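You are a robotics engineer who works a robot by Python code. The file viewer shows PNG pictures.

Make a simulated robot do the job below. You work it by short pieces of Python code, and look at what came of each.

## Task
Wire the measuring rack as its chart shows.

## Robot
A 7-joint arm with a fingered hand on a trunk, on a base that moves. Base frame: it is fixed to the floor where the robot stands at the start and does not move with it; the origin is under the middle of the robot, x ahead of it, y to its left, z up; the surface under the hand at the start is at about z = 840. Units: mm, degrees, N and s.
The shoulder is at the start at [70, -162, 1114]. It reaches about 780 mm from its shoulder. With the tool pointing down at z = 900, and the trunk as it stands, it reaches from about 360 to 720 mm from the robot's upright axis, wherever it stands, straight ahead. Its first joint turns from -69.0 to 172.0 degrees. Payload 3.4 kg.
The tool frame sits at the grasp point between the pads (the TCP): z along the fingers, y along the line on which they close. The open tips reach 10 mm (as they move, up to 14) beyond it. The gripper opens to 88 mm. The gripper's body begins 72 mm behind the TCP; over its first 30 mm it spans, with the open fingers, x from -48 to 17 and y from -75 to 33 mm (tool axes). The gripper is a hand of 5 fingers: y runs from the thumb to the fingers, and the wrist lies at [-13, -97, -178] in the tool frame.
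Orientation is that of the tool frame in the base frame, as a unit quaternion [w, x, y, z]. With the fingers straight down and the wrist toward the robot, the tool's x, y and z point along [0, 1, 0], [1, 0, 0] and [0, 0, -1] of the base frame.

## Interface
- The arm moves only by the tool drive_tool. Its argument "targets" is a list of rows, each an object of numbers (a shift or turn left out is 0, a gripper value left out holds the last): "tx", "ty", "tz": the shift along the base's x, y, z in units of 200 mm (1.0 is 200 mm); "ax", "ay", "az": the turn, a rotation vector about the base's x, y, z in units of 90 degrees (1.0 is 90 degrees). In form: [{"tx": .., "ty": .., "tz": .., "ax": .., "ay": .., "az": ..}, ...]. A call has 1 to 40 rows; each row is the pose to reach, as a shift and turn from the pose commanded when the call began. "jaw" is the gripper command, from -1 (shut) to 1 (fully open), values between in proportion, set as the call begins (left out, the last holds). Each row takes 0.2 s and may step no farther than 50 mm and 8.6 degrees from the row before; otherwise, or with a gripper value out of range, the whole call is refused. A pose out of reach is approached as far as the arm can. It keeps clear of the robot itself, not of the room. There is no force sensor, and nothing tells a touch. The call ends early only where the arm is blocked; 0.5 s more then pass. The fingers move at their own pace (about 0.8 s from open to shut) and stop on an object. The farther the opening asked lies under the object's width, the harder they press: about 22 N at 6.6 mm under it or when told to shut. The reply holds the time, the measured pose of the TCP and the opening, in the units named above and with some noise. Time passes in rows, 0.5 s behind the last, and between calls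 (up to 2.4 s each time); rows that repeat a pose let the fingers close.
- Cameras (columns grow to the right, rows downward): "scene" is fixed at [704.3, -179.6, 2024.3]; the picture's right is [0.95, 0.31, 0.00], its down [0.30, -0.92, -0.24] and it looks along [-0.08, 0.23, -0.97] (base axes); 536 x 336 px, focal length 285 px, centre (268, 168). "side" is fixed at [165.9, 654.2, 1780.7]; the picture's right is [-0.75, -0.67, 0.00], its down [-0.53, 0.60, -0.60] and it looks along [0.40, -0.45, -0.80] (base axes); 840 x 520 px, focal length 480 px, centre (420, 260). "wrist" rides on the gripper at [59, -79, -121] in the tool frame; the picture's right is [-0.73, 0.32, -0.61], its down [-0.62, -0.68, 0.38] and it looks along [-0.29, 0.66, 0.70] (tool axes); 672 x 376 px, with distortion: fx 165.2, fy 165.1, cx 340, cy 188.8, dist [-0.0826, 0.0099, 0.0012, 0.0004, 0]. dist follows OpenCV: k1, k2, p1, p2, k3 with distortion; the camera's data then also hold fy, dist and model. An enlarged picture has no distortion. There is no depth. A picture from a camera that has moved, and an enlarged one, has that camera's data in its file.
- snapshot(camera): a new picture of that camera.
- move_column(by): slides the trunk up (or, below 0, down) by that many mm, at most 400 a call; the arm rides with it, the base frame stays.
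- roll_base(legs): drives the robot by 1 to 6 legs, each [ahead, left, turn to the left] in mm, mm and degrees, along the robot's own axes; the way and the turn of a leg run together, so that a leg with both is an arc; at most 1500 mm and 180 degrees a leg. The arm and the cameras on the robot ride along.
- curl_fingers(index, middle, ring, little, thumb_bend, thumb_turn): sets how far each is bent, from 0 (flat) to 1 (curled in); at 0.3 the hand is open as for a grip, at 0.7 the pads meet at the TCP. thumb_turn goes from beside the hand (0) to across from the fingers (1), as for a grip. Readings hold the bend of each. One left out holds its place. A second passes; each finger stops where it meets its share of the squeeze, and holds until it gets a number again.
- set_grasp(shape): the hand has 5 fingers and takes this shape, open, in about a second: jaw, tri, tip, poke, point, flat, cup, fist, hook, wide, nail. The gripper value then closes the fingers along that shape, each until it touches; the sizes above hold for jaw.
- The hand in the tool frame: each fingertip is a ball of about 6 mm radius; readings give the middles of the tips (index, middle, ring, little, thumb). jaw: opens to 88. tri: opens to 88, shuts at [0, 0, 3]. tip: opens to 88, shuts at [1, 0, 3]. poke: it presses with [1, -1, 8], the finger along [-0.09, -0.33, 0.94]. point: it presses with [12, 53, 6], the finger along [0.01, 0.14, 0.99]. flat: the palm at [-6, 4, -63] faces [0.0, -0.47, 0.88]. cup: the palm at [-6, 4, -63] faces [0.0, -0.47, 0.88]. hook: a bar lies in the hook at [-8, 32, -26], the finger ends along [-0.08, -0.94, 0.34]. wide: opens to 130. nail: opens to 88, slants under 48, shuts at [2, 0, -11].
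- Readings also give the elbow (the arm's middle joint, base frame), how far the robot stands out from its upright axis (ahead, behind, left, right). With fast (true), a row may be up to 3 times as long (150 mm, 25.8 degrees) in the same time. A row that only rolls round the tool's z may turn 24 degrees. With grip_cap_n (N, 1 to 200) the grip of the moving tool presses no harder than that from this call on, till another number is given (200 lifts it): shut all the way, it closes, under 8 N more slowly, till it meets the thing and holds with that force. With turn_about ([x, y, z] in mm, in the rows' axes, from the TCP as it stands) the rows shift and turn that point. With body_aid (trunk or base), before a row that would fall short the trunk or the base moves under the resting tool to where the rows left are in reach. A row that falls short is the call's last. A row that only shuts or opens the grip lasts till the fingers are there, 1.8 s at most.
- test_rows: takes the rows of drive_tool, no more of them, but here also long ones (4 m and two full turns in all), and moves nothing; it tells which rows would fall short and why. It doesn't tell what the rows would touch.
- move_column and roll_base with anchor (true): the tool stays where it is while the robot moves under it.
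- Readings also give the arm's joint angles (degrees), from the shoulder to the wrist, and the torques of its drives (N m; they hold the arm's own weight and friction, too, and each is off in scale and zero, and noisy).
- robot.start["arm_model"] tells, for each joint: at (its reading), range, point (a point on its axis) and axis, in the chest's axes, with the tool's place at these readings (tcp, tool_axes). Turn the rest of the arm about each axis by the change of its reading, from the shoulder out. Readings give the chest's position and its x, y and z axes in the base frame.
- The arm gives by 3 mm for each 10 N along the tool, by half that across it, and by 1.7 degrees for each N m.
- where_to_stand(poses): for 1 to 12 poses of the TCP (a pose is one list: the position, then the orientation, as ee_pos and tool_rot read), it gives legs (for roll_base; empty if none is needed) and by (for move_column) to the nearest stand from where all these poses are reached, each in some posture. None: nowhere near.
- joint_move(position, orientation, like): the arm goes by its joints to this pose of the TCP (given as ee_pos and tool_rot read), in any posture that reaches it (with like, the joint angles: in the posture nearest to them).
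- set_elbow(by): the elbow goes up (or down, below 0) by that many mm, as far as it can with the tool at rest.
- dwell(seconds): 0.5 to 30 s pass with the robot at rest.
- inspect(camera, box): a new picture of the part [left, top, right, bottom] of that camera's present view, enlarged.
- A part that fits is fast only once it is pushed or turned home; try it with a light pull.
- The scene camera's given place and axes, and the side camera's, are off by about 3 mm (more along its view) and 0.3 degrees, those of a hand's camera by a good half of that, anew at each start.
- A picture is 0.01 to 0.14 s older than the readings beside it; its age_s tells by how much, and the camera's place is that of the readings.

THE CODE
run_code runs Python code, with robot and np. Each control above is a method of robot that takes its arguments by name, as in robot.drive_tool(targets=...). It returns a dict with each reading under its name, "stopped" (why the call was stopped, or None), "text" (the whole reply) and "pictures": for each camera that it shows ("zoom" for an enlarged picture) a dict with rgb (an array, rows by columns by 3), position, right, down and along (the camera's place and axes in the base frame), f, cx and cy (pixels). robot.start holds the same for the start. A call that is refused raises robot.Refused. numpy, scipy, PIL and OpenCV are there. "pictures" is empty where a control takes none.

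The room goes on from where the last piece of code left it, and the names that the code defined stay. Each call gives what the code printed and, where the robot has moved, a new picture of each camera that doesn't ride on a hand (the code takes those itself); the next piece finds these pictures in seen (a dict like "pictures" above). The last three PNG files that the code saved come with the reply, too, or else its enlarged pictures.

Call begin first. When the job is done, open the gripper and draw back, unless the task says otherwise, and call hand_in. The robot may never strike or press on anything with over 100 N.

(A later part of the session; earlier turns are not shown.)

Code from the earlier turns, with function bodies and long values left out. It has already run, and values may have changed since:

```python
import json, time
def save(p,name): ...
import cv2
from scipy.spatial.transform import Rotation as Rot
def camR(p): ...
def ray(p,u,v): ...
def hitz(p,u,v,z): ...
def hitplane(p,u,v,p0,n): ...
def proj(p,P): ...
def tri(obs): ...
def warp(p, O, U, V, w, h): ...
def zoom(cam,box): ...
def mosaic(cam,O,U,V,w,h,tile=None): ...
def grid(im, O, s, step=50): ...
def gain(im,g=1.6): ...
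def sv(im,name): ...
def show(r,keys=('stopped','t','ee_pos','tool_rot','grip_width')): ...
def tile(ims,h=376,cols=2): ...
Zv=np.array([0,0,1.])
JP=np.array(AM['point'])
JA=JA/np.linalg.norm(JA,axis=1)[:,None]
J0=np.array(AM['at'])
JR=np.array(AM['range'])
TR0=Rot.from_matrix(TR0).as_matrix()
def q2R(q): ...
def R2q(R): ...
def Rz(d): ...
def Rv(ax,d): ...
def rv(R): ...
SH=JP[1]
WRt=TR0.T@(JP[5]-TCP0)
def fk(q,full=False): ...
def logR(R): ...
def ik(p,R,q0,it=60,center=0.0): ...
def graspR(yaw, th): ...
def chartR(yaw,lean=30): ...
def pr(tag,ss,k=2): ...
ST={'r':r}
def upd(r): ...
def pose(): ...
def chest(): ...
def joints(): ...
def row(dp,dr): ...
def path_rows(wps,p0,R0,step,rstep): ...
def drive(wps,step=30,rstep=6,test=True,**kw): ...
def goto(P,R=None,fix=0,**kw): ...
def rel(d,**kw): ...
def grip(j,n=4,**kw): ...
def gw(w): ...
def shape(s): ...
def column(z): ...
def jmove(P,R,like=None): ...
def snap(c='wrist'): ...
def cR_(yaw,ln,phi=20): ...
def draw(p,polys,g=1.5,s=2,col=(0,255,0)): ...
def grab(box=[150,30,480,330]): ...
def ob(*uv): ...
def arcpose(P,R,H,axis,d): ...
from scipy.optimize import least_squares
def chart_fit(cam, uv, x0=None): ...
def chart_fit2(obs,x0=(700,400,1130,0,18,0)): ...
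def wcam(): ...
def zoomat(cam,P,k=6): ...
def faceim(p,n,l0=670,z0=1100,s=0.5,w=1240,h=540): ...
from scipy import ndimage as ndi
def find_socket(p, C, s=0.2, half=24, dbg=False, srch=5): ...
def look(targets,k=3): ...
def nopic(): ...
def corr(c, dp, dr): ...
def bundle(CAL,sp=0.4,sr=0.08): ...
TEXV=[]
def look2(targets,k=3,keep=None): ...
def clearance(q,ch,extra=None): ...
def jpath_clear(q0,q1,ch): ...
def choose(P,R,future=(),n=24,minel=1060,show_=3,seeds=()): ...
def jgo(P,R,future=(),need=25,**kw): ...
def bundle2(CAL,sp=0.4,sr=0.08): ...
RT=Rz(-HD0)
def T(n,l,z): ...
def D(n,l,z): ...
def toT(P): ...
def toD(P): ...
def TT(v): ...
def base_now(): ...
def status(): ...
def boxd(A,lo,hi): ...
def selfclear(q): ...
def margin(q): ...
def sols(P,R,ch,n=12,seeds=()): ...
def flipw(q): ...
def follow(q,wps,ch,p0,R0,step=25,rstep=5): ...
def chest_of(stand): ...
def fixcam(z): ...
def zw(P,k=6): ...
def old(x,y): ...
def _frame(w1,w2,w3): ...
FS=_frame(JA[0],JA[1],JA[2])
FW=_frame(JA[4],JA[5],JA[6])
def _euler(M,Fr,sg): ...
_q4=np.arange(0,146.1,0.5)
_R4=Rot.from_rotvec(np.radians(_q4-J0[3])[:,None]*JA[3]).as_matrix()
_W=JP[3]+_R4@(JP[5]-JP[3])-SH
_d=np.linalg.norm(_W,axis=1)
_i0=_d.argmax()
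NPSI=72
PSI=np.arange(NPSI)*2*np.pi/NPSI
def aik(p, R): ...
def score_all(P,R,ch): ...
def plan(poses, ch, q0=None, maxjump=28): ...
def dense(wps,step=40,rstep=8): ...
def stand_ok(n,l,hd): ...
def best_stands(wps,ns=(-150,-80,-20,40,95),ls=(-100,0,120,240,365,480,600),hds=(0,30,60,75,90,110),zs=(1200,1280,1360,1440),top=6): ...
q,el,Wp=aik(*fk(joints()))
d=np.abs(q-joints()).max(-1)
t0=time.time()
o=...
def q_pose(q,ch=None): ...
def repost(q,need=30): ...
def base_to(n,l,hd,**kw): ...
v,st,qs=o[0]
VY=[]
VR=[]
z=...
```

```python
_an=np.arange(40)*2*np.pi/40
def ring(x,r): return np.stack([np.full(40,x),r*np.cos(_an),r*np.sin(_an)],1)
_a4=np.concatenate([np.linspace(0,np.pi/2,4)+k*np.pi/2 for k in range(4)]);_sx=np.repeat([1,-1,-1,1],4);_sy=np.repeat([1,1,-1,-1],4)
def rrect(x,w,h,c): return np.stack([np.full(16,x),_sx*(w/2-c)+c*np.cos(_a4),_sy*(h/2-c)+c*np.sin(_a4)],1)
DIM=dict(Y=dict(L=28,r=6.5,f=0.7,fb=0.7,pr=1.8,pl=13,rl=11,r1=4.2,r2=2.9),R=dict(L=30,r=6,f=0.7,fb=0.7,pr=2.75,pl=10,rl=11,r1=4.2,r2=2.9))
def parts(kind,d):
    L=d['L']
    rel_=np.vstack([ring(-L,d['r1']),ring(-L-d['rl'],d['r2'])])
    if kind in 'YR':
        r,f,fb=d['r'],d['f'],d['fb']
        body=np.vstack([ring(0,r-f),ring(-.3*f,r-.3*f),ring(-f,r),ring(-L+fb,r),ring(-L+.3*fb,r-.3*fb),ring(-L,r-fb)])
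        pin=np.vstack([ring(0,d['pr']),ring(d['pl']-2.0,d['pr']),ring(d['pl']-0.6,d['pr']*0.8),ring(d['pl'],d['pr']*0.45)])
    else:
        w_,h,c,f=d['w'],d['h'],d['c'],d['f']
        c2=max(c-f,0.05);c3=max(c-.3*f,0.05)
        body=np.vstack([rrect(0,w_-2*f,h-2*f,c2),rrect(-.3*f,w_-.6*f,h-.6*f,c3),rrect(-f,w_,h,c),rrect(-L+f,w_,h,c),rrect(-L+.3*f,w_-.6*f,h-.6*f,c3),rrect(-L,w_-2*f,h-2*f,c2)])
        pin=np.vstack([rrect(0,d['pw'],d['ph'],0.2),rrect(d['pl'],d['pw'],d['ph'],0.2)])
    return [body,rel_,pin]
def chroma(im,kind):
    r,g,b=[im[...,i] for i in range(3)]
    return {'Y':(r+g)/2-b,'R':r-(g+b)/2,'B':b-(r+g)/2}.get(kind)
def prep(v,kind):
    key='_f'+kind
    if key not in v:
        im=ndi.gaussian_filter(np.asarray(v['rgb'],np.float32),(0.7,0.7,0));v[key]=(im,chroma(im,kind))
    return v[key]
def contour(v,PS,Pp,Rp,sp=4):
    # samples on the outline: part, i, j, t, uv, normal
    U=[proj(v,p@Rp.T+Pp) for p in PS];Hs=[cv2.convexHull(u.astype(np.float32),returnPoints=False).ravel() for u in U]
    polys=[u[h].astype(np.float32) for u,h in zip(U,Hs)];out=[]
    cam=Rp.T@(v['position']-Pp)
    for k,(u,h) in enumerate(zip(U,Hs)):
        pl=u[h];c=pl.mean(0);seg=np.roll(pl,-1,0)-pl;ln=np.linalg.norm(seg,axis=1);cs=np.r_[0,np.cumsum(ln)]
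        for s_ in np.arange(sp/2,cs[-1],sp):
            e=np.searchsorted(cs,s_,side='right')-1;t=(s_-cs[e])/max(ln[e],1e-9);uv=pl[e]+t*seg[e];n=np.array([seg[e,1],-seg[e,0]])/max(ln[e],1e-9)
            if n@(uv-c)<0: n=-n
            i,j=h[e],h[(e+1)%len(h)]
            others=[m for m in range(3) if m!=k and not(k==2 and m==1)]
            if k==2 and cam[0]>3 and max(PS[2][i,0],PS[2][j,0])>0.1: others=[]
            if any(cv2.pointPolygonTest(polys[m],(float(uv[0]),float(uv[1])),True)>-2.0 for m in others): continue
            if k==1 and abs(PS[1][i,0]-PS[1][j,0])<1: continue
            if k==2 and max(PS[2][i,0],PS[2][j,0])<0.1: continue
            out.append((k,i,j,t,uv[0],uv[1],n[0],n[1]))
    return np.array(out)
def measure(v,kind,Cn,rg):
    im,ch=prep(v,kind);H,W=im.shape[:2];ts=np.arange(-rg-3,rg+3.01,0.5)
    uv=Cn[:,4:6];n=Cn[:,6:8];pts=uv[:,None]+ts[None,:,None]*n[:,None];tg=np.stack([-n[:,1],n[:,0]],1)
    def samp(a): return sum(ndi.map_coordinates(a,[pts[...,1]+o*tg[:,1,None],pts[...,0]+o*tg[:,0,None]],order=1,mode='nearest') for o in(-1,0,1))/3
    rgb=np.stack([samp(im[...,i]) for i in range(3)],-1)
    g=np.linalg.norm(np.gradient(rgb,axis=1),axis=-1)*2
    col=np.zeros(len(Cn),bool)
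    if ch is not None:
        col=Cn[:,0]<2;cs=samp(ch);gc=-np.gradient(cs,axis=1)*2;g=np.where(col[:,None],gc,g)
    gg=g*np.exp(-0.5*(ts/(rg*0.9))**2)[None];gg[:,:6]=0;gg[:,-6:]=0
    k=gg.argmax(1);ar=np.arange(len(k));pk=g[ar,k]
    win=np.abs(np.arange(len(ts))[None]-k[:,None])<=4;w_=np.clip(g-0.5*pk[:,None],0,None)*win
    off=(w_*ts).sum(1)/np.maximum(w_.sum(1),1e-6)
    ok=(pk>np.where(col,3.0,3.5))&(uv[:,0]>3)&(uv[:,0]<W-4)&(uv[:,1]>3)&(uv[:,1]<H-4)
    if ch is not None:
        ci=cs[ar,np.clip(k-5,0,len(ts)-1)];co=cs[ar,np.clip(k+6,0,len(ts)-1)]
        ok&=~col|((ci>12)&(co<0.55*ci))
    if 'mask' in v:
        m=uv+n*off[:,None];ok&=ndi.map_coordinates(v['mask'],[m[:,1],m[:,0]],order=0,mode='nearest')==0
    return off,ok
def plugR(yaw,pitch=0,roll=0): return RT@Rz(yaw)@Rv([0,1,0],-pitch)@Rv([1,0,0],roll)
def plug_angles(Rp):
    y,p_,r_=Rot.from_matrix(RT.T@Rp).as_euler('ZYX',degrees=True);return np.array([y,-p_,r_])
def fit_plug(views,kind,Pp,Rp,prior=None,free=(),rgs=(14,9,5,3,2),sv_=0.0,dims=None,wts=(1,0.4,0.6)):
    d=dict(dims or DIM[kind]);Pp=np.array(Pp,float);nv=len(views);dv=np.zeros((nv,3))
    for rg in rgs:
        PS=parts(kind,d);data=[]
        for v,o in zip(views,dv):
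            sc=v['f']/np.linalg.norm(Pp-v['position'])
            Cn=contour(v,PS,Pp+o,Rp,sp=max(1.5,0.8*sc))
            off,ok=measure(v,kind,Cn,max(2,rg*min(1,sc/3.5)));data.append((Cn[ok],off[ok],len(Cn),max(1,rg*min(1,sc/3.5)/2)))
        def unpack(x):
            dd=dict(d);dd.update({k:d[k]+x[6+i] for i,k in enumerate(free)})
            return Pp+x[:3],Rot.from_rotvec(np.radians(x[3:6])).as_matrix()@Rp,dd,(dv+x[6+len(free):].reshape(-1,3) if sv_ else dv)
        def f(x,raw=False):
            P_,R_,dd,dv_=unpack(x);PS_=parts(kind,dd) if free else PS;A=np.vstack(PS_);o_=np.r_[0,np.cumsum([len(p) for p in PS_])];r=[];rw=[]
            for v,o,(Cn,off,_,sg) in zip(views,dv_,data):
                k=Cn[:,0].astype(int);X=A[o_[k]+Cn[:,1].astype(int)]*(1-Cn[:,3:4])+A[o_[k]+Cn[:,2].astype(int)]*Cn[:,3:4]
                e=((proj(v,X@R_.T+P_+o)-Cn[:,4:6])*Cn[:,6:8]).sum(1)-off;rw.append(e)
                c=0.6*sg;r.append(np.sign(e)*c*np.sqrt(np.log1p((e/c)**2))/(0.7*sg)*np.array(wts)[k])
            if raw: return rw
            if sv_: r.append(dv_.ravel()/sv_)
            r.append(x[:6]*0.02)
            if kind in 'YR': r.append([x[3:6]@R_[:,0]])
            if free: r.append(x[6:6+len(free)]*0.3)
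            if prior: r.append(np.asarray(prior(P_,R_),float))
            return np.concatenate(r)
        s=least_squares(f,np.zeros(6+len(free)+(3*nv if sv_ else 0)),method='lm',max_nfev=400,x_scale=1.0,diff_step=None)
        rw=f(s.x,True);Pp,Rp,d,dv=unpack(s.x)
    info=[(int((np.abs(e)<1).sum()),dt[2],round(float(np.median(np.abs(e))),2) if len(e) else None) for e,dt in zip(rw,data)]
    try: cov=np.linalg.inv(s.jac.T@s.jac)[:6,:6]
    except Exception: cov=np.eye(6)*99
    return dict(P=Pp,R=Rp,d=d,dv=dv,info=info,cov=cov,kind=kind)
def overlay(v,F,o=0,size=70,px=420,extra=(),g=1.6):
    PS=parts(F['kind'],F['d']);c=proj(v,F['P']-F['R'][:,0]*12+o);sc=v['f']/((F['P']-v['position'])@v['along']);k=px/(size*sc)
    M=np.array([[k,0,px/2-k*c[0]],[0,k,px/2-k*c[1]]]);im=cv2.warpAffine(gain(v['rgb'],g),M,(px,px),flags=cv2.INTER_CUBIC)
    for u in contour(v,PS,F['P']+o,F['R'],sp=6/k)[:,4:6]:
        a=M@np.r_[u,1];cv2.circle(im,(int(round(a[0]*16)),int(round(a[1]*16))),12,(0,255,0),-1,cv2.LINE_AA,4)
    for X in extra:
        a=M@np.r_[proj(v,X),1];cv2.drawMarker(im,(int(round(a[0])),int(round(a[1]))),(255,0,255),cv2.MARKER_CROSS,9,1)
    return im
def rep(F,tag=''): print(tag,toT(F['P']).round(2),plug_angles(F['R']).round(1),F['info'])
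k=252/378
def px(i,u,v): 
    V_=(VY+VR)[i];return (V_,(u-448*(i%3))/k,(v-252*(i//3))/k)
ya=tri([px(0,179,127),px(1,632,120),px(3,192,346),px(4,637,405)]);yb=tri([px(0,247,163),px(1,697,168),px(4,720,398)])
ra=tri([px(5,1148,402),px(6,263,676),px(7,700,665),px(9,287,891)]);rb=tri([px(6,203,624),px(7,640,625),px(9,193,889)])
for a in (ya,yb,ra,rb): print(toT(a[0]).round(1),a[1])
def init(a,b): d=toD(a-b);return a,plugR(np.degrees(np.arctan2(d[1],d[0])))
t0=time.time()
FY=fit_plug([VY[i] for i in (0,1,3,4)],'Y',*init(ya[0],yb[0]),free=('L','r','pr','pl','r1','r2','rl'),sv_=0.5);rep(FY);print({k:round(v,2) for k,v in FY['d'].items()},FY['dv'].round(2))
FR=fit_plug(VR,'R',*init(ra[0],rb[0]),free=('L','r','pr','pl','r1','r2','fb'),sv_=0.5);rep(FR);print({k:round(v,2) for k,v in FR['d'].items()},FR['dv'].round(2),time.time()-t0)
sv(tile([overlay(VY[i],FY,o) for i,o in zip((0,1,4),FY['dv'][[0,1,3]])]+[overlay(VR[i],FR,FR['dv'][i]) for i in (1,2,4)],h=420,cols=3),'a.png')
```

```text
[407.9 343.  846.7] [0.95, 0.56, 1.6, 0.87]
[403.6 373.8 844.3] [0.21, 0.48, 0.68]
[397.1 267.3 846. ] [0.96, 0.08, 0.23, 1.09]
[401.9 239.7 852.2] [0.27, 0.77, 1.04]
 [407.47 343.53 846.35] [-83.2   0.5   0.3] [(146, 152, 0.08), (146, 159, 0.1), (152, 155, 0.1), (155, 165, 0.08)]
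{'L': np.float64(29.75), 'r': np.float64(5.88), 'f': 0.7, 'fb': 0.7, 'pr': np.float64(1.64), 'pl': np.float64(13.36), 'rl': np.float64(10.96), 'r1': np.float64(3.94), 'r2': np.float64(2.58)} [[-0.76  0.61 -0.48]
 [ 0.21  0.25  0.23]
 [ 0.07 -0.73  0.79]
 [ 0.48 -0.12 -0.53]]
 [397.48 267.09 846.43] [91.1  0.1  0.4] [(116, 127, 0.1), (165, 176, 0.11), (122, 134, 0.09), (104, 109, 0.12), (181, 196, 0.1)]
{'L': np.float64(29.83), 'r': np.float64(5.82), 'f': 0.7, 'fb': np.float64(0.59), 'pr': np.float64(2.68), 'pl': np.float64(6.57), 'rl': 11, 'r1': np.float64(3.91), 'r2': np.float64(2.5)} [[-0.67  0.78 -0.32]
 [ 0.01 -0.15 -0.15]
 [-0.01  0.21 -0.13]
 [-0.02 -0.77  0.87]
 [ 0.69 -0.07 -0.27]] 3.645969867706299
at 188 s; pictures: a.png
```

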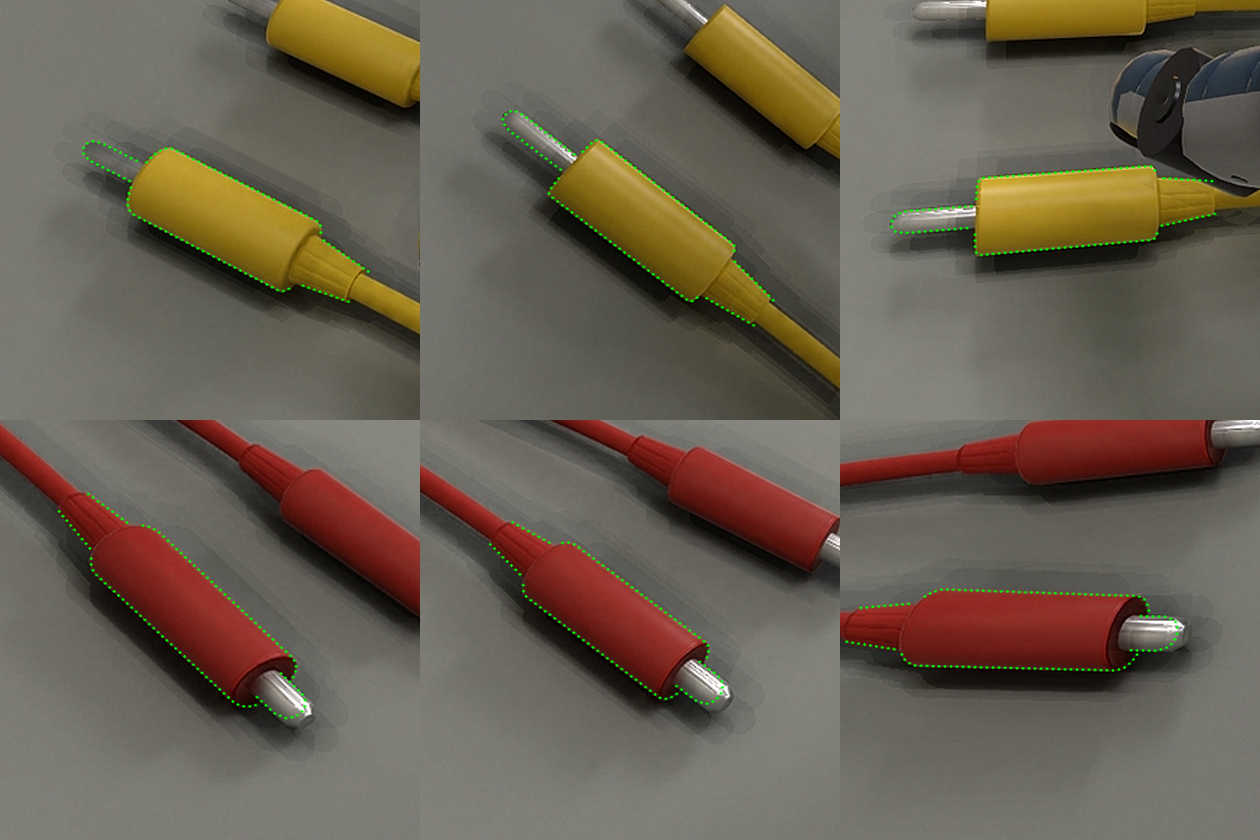

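```python
DIM['Y']=dict(L=29.8,r=5.87,f=0.7,fb=0.7,pr=1.68,pl=13.6,rl=11,r1=3.93,r2=2.55)
DIM['R']=dict(L=29.8,r=5.85,f=0.6,fb=0.6,pr=2.68,pl=9.5,rl=11,r1=3.92,r2=2.5)
FR=fit_plug(VR,'R',FR['P'],FR['R'],free=('pl',),sv_=0.5,rgs=(4,3,2));print('red pin',FR['d']['pl'])
ZT=840.4
A=[(v['pose'][1].T@(v['position']-v['pose'][0]),v['pose'][1].T@camR(v).T) for v in VY]+[(z['pose'][1].T@(fixcam(z)['position']-z['pose'][0]),z['pose'][1].T@camR(fixcam(z)).T) for _,z in TEXV[::3]]
CP=np.mean([a[0] for a in A],0);CR=Rot.from_matrix([a[1] for a in A]).mean().as_matrix();print(CP,np.std([a[0] for a in A],0))
def tool_from(v):
    R=camR(v).T@CR.T;return v['position']-R@CP,R
def half_h(kind): return 6.0 if kind in 'YR' else DIM[kind]['h']/2
def table_prior(kind,sz=0.6,sp=1.5):
    def f(P,R):
        c=P-R[:,0]*15;r=[(c[2]-ZT-half_h(kind))/sz,np.degrees(R[2,0])/sp]
        if kind not in 'YR': r.append(np.degrees(R[2,1])/sp)
        return r
    return f
TIPC=np.array([0,-0.7,2.3])
def grasp_pose(F,th=35,gx=-14,dz=0.7):
    yaw=plug_angles(F['R'])[0];R=graspR(yaw,th);c=F['P']+F['R'][:,0]*gx
    c=c+Zv*max(dz,6.7-half_h(F['kind']))
    return c-R@TIPC,R
def nudge(dp=(0,0,0),dr=(0,0,0),step=4,rstep=3,hold=0,**kw):
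    # shift (base axes) and turn from the commanded pose
    dp=np.asarray(dp,float);dr=np.asarray(dr,float);n=int(max(1,np.ceil(np.linalg.norm(dp)/step),np.ceil(np.linalg.norm(dr)/rstep)))
    rows=[row(dp*i/n,dr*i/n) for i in range(1,n+1)];rows+=[rows[-1]]*hold
    return upd(robot.drive_tool(targets=rows,**kw))
def servo_to(v,P,R,**kw):
    p,Q=tool_from(v);return nudge(P-p,rv(R@Q.T),**kw)
grip(gw(26))
G,GR=grasp_pose(FY)
goto(G+Zv*25,GR);status()
v=zw(FY['P']-FY['R'][:,0]*10,6);F=fit_plug([v],'Y',FY['P'],FY['R'],prior=table_prior('Y'));rep(F)
im1=overlay(v,F)
G,GR=grasp_pose(F);servo_to(v,G+Zv*3,GR);status()
v=zw(F['P']-F['R'][:,0]*10,6);F=fit_plug([v],'Y',F['P'],F['R'],prior=table_prior('Y'));rep(F)
p,R=tool_from(v);G,GR=grasp_pose(F);print('to go',toD(G-p).round(2),rv(GR@R.T).round(2),ST['r']['fingertips'])
tips=[p+R@np.array(ST['r']['fingertips'][i]) for i in (0,4)]
sv(tile([im1,overlay(v,F,extra=tips)],h=420),'a.png')
```

```text
red pin 8.267621669565829
[  59.96960294  -80.24890551 -121.24729724] [0.82884914 0.70866219 0.92973635]
t 190.5 tcp [405.7 357.6 873.4] grip 25.8 q [-13, 87, -90, 86, -34, 42, 35] base [-18. 481.  90.] chest 1310 elbow [ 455.  540. 1272.]
 [408.39 344.48 846.29] [-83.4  -0.3   0.3] [(66, 154, 0.12)]
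t 192.1 tcp [404.1 357.5 852.2] grip 25.8 q [-13, 83, -89, 81, -34, 43, 36] base [-18. 481.  90.] chest 1310 elbow [ 447.  534. 1245.]
 [407.49 344.31 847.42] [-83.6  -0.4   0.7] [(92, 150, 0.15)]
to go [-0.16  0.51 -3.43] [ 0.29  0.18 -0.32] [[-0.1, 19.2, 3.3], [-7.6, -3.0, -39.0], [-21.4, -5.6, -46.2], [-30.5, -6.4, -51.8], [0.2, -20.1, 3.1]]
at 192 s; pictures: scene, side, a.png
```

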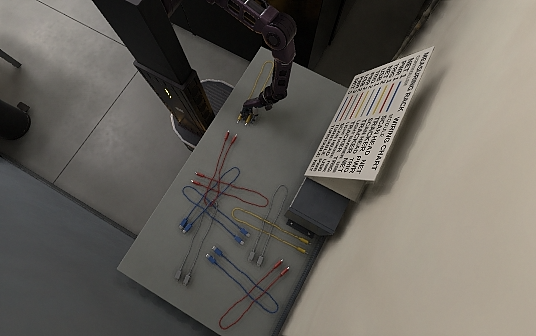

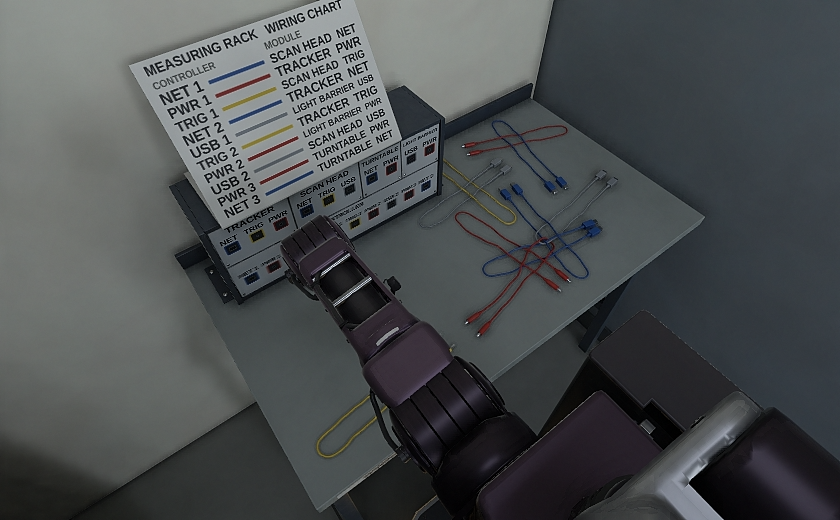

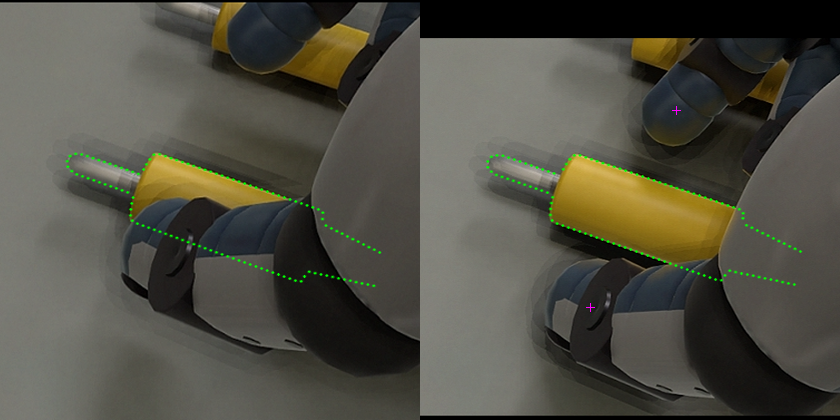

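```python
servo_to(v,G,GR);status()
v0=zw(F['P']-F['R'][:,0]*10,6);F0=fit_plug([v0],'Y',F['P'],F['R'],prior=table_prior('Y'));rep(F0)
def inhand(v,F):
    p,R=tool_from(v);return R.T@(F['P']-p),R.T@F['R']
RIN=graspR(0,35).T@plugR(0)
def ih_rep(v,F,tag=''):
    a,B=inhand(v,F);E=RIN.T@B;y,p_,r_=Rot.from_matrix(E).as_euler('ZYX',degrees=True)
    print(tag,'front (fwd,left,up) from tips',(RIN.T@(a-TIPC)).round(2),'yaw,pitch,roll',np.round([y,-p_,r_],1),F['info'])
ih_rep(v0,F0,'open')
r=grip(-1,n=6);status();print(r['fingertips'])
v1=zw(F['P']-F['R'][:,0]*10,6);F1=fit_plug([v1],'Y',F['P'],F['R'],prior=table_prior('Y',1.5,5));ih_rep(v1,F1,'shut')
nudge([0,0,25],step=5);status()
a,B=inhand(v1,F1);p,R=pose()
v2=zw(p+R@a-R@B[:,0]*10,6);p,R=tool_from(v2);F2=fit_plug([v2],'Y',p+R@a,R@B);ih_rep(v2,F2,'lifted');print(ST['r']['fingertips'])
sv(tile([overlay(v0,F0),overlay(v1,F1),overlay(v2,F2)],h=420,cols=3),'a.png')
```

```text
t 192.7 tcp [403.4 360.4 849.9] grip 25.9 q [-13, 83, -89, 80, -33, 43, 34] base [-18. 481.  90.] chest 1310 elbow [ 449.  536. 1247.]
 [408.15 344.3  846.11] [-83.6  -0.2   0.6] [(95, 151, 0.1)]
open front (fwd,left,up) from tips [14.84  0.77 -1.17] yaw,pitch,roll [0.1 0.1 0.7] [(95, 151, 0.1)]
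t 194.5 tcp [403.7 360.  849.8] grip 7.8 q [-13, 83, -89, 80, -33, 44, 34] base [-18. 481.  90.] chest 1310 elbow [ 449.  531. 1243.]
[[2.4, 7.2, 3.1], [-6.8, -3.1, -44.1], [-21.1, -6.0, -50.7], [-29.5, -6.8, -56.2], [0.9, -9.3, 2.5]]
shut front (fwd,left,up) from tips [14.46  0.27 -1.33] yaw,pitch,roll [ 0.8 -0.4  0.7] [(64, 151, 0.19)]
t 196.0 tcp [403.6 359.1 873.1] grip 0.0 q [-14, 87, -89, 86, -33, 42, 34] base [-18. 481.  90.] chest 1310 elbow [ 453.  540. 1268.]
lifted front (fwd,left,up) from tips [-3.92 40.9  67.  ] yaw,pitch,roll [ 6.5 -2.2  2.1] [(9, 154, 0.14)]
[[2.0, 3.2, 2.9], [-7.1, -3.2, -39.4], [-21.1, -5.7, -46.7], [-30.9, -6.6, -51.9], [-1.4, -4.0, 2.6]]
at 196 s; pictures: scene, side, a.png
```

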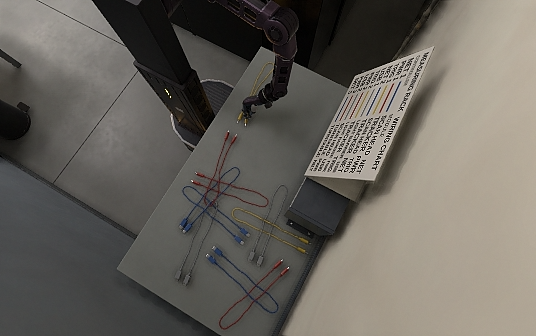

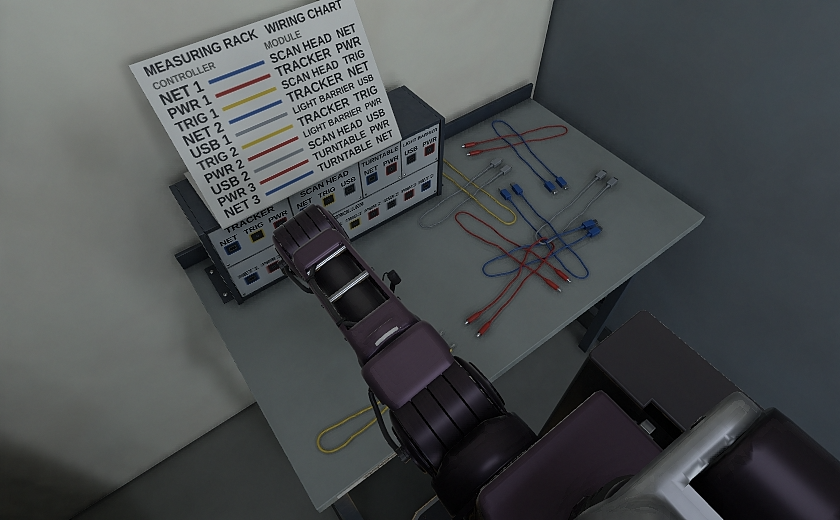

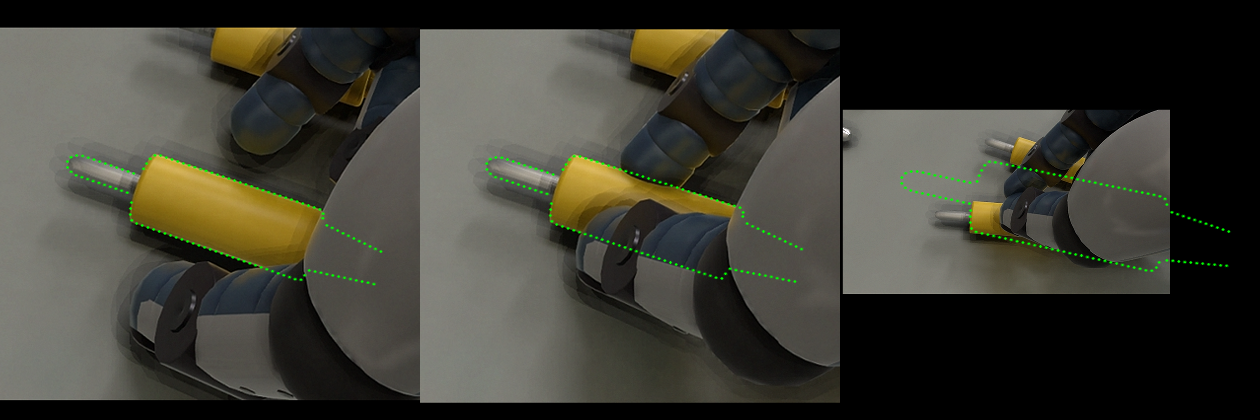

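```python
grip(gw(26));
def locate(kind,P,R,k=6,rgs=(30,20,14,9,5,3,2),**kw):
    v=zw(P-R[:,0]*10,k);F=fit_plug([v],kind,P,R,prior=table_prior(kind,**kw),rgs=rgs);return v,F
nudge(D(-12,25,0));
v,F=locate('Y',F0['P'],F0['R'],k=5);rep(F);im1=overlay(v,F)
sv(im1,'a.png')
```

```text
[406.15 339.68 846.97] [-66.7  -0.2   0.5] [(149, 156, 0.1)]
at 199 s; pictures: scene, side, a.png
```

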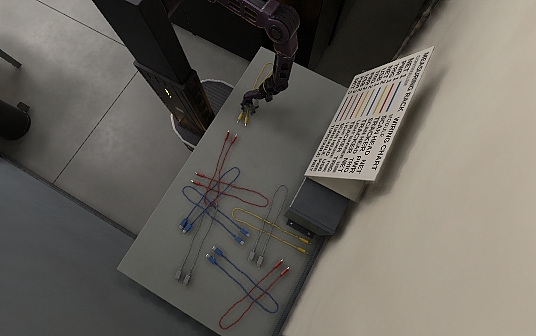

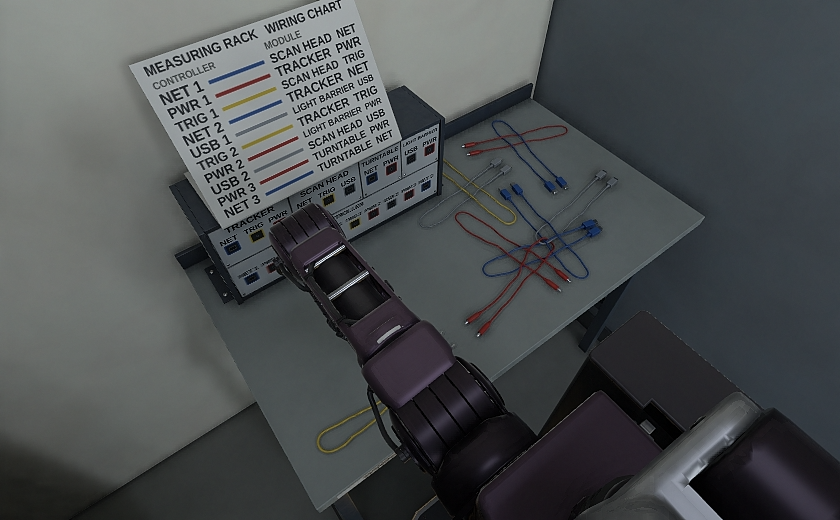

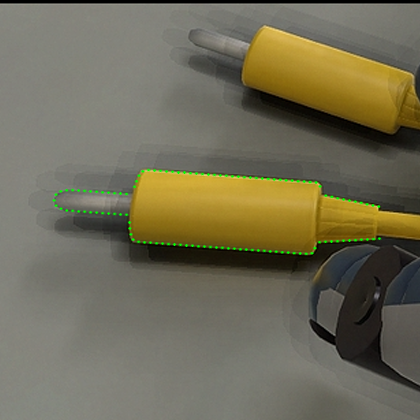

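```python
G,GR=grasp_pose(F)
servo_to(v,G+Zv*20,GR,step=8);nudge([0,0,-18],step=6)
ims=[]
for i in range(8):
    v,F=locate('Y',F['P'],F['R'],rgs=(9,5,3,2),sz=3)
    r=ST['r'];ih_rep(v,F,f"{i} z {r['ee_pos'][2]} camz {tool_from(v)[0][2]:.1f} tq {np.round(r['joint torques'][:4],1)}")
    print('    ',r['fingertips'][0],r['fingertips'][4])
    if i in(0,4,7): ims.append(overlay(v,F))
    if i<7: nudge([0,0,-1])
sv(tile(ims,h=420,cols=3),'a.png')
```

```text
0 z 851.2 camz 851.1 tq [-1.1 12.4 -0.6  0.9] front (fwd,left,up) from tips [13.47  0.88 -2.36] yaw,pitch,roll [-0.5 -1.   0.6] [(103, 151, 0.19)]
     [0.3, 18.6, 3.0] [0.4, -19.7, 1.8]
1 z 850.8 camz 850.8 tq [-1.1 12.3 -0.5  1.1] front (fwd,left,up) from tips [13.42  0.52 -1.88] yaw,pitch,roll [-0.4 -0.6  0.6] [(105, 151, 0.14)]
     [0.3, 18.6, 3.0] [0.4, -19.7, 1.8]
2 z 848.6 camz 849.6 tq [-1.8 11.6 -0.4  0.8] front (fwd,left,up) from tips [14.33  0.67 -1.47] yaw,pitch,roll [-0.5 -0.9  0.5] [(105, 152, 0.15)]
     [0.3, 18.6, 3.0] [1.7, -19.6, 3.2]
3 z 848.4 camz 849.3 tq [-1.2 10.5  0.   0.9] front (fwd,left,up) from tips [14.2   0.39 -1.48] yaw,pitch,roll [-0.5 -0.9  0.5] [(107, 151, 0.13)]
     [0.3, 18.6, 3.0] [1.3, -20.4, 1.6]
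4 z 848.9 camz 848.5 tq [-1.2 11.1 -0.3  1. ] front (fwd,left,up) from tips [14.48 -0.62 -0.55] yaw,pitch,roll [-0.8 -0.2  0.6] [(81, 151, 0.14)]
     [1.7, 10.8, 2.2] [1.8, -12.3, 1.2]
5 z 849.4 camz 848.9 tq [ 0.2 10.6  0.6  0.5] front (fwd,left,up) from tips [14.07 -0.02 -0.31] yaw,pitch,roll [-1.9 -1.   0.7] [(101, 152, 0.2)]
     [1.4, 15.1, 1.8] [2.5, -16.1, 1.4]
6 z 848.3 camz 849.4 tq [ 1.  10.4  1.1  0.5] front (fwd,left,up) from tips [14.6  -0.4  -1.38] yaw,pitch,roll [-1.2 -0.2  0.7] [(90, 151, 0.19)]
     [1.5, 14.9, 3.1] [2.4, -15.6, 2.1]
7 z 848.0 camz 849.0 tq [1.2 9.6 1.2 0.4] front (fwd,left,up) from tips [14.44 -0.59 -0.65] yaw,pitch,roll [-1.8 -0.9  0.8] [(98, 152, 0.18)]
     [0.9, 16.1, 1.8] [2.4, -15.6, 2.1]
at 207 s; pictures: scene, side, a.png
```

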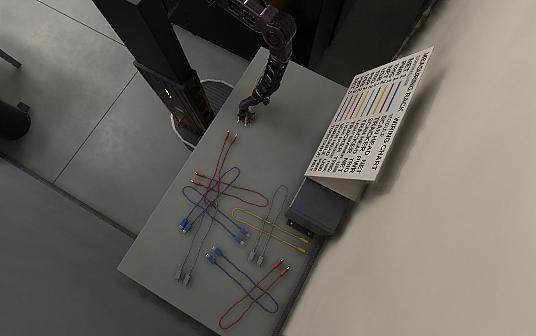

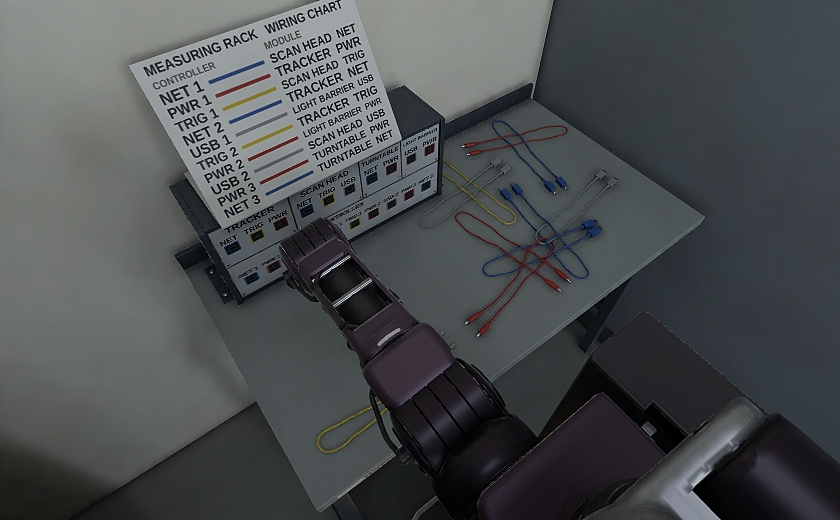

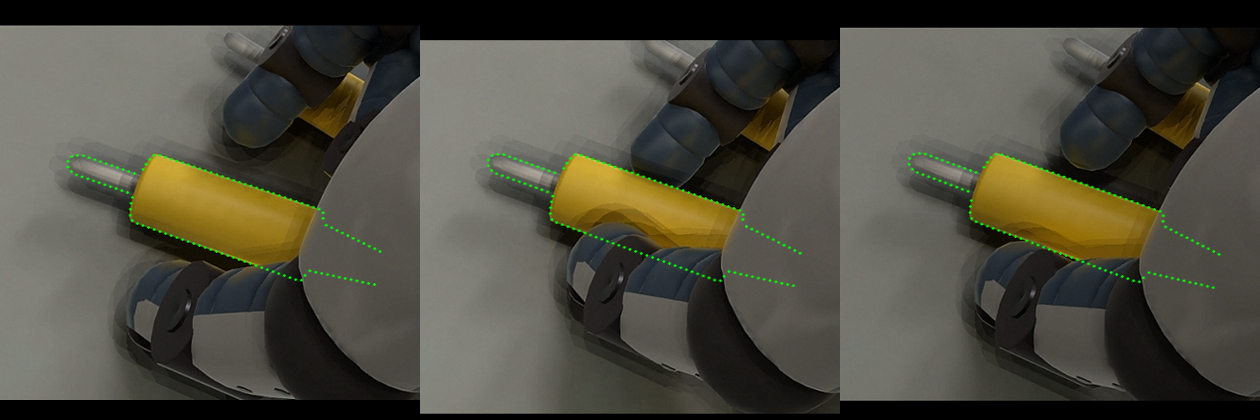

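```python
def hand_prior(v,kind,sy=0.7,sz=2.5):
    p,R=tool_from(v);c=p+R@TIPC;Q=R@RIN
    def f(P,Rp):
        ax=Rp[:,0];x=P+ax*((c-P)@ax);e=Q.T@(x-c);return [e[1]/sy,e[2]/sz]
    return f
IH={}
def track(kind,rgs=(14,9,5,3,2),tag='',pr_=True,k=6):
    a,B=IH['a'],IH['B'];p,R=pose()
    v=zw(p+R@TIPC+R@RIN[:,0]*12,k);p,R=tool_from(v)
    F=fit_plug([v],kind,p+R@a,R@B,prior=hand_prior(v,kind),rgs=rgs)
    IH['a'],IH['B']=inhand(v,F)
    if pr_: ih_rep(v,F,f"{tag} t={ST['r']['t']} w={ST['r']['grip_width']}")
    return v,F
def tipsof(v):
    p,R=tool_from(v);return [p+R@np.array(ST['r']['fingertips'][i]) for i in (0,4)]
nudge([0,0,8]);grip(gw(34));grip(gw(24))
v,F=locate('Y',F['P'],F['R'],rgs=(9,5,3,2));G,GR=grasp_pose(F,dz=1.0);servo_to(v,G,GR,step=2)
v,F=locate('Y',F['P'],F['R'],rgs=(9,5,3,2));ih_rep(v,F,'open');IH['a'],IH['B']=inhand(v,F)
ims=[]
r=grip(-1,n=8,grip_cap_n=6);print(r['fingertips'])
v,F=track('Y',tag='shut');ims.append(overlay(v,F,extra=tipsof(v)))
nudge([0,0,6],step=2);v,F=track('Y',tag='up');ims.append(overlay(v,F,extra=tipsof(v)))
for i in range(3):
    upd(robot.dwell(seconds=3));v,F=track('Y',tag='wait')
ims.append(overlay(v,F,extra=tipsof(v)));print(ST['r']['fingertips'])
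sv(tile(ims,h=420,cols=3),'a.png')
```

```text
open front (fwd,left,up) from tips [14.61  2.85 -2.89] yaw,pitch,roll [2.3 0.7 0.2] [(22, 152, 0.91)]
[[1.9, 6.2, 4.0], [-7.6, -2.7, -44.8], [-21.0, -4.8, -52.0], [-30.7, -5.7, -56.3], [0.8, -12.7, 3.0]]
shut t=213.1 w=4.4 front (fwd,left,up) from tips [14.96  2.03 -2.37] yaw,pitch,roll [3.1 2.  0.3] [(76, 151, 0.22)]
up t=214.1 w=4.3 front (fwd,left,up) from tips [14.86  2.18 -3.11] yaw,pitch,roll [3.9 1.8 0.4] [(74, 153, 0.35)]
wait t=217.1 w=6.8 front (fwd,left,up) from tips [14.37  1.46 -2.7 ] yaw,pitch,roll [1.2 0.7 0.4] [(79, 151, 0.3)]
wait t=220.1 w=6.8 front (fwd,left,up) from tips [14.37  1.46 -2.7 ] yaw,pitch,roll [1.2 0.8 0.4] [(80, 151, 0.32)]
wait t=223.1 w=6.8 front (fwd,left,up) from tips [14.38  1.44 -2.75] yaw,pitch,roll [1.2 0.8 0.4] [(80, 151, 0.28)]
[[1.2, 7.5, 3.9], [-7.6, -2.7, -44.8], [-21.0, -4.8, -52.0], [-30.7, -5.7, -56.3], [1.0, -11.8, 2.2]]
at 223 s; pictures: scene, side, a.png
```

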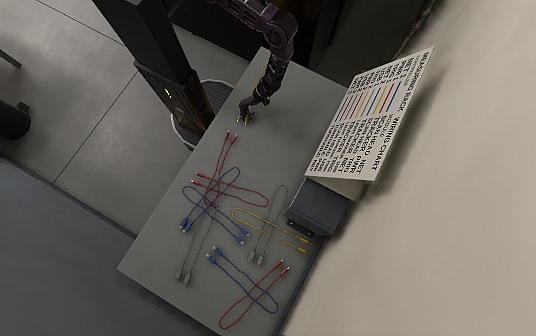

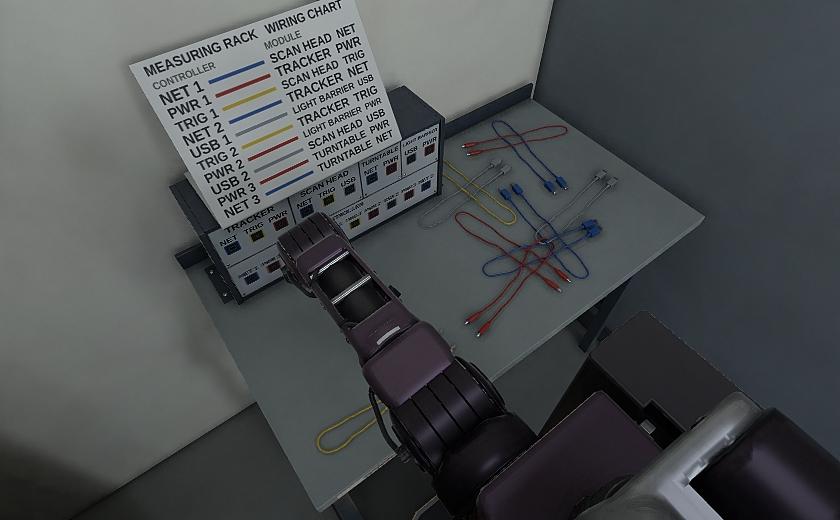

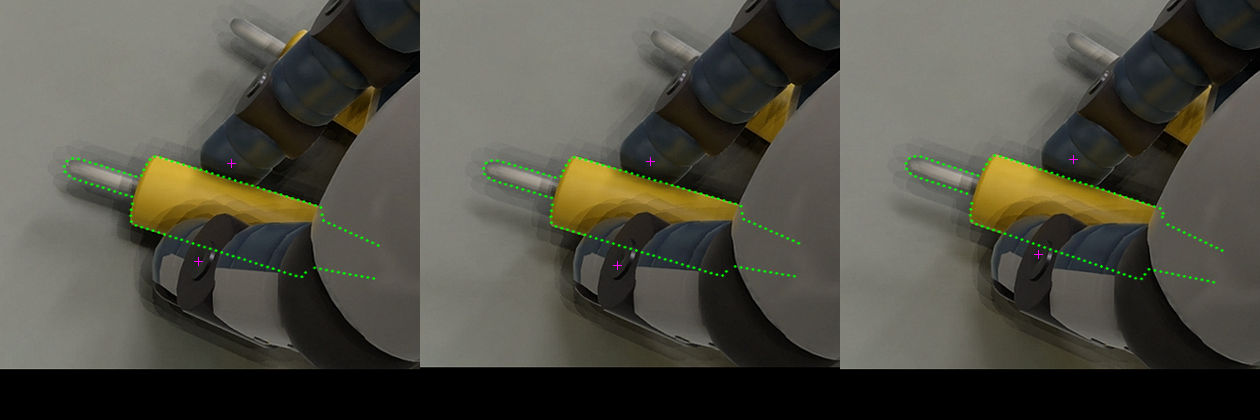

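```python
nudge([0,0,55],step=6);v,F=track('Y',tag='up');status();print(ST['r']['fingertips'])
p,R=pose()
zs=zoomat('scene',p,6);zd=zoomat('side',p,6)
sv(cv2.resize(gain(v['rgb'],1.7),None,fx=2,fy=2,interpolation=cv2.INTER_CUBIC),'a.png')
sv(tile([overlay(v,F,extra=tipsof(v)),gain(zs['rgb'],1.8)],h=420),'b.png')
```

```text
up t=225.4 w=6.2 front (fwd,left,up) from tips [14.35  1.87 -2.42] yaw,pitch,roll [2.  3.8 0.6] [(82, 152, 0.24)]
t 225.4 tcp [398.9 352.6 910.1] grip 6.2 q [-13, 95, -89, 103, -60, 34, 51] base [-18. 481.  90.] chest 1311 elbow [ 456.  551. 1306.]
[[0.3, 7.2, 4.0], [-7.6, -2.7, -44.8], [-21.0, -4.8, -52.0], [-30.7, -5.7, -56.3], [-0.5, -13.1, 1.7]]
at 226 s; pictures: scene, side, a.png, b.png
```

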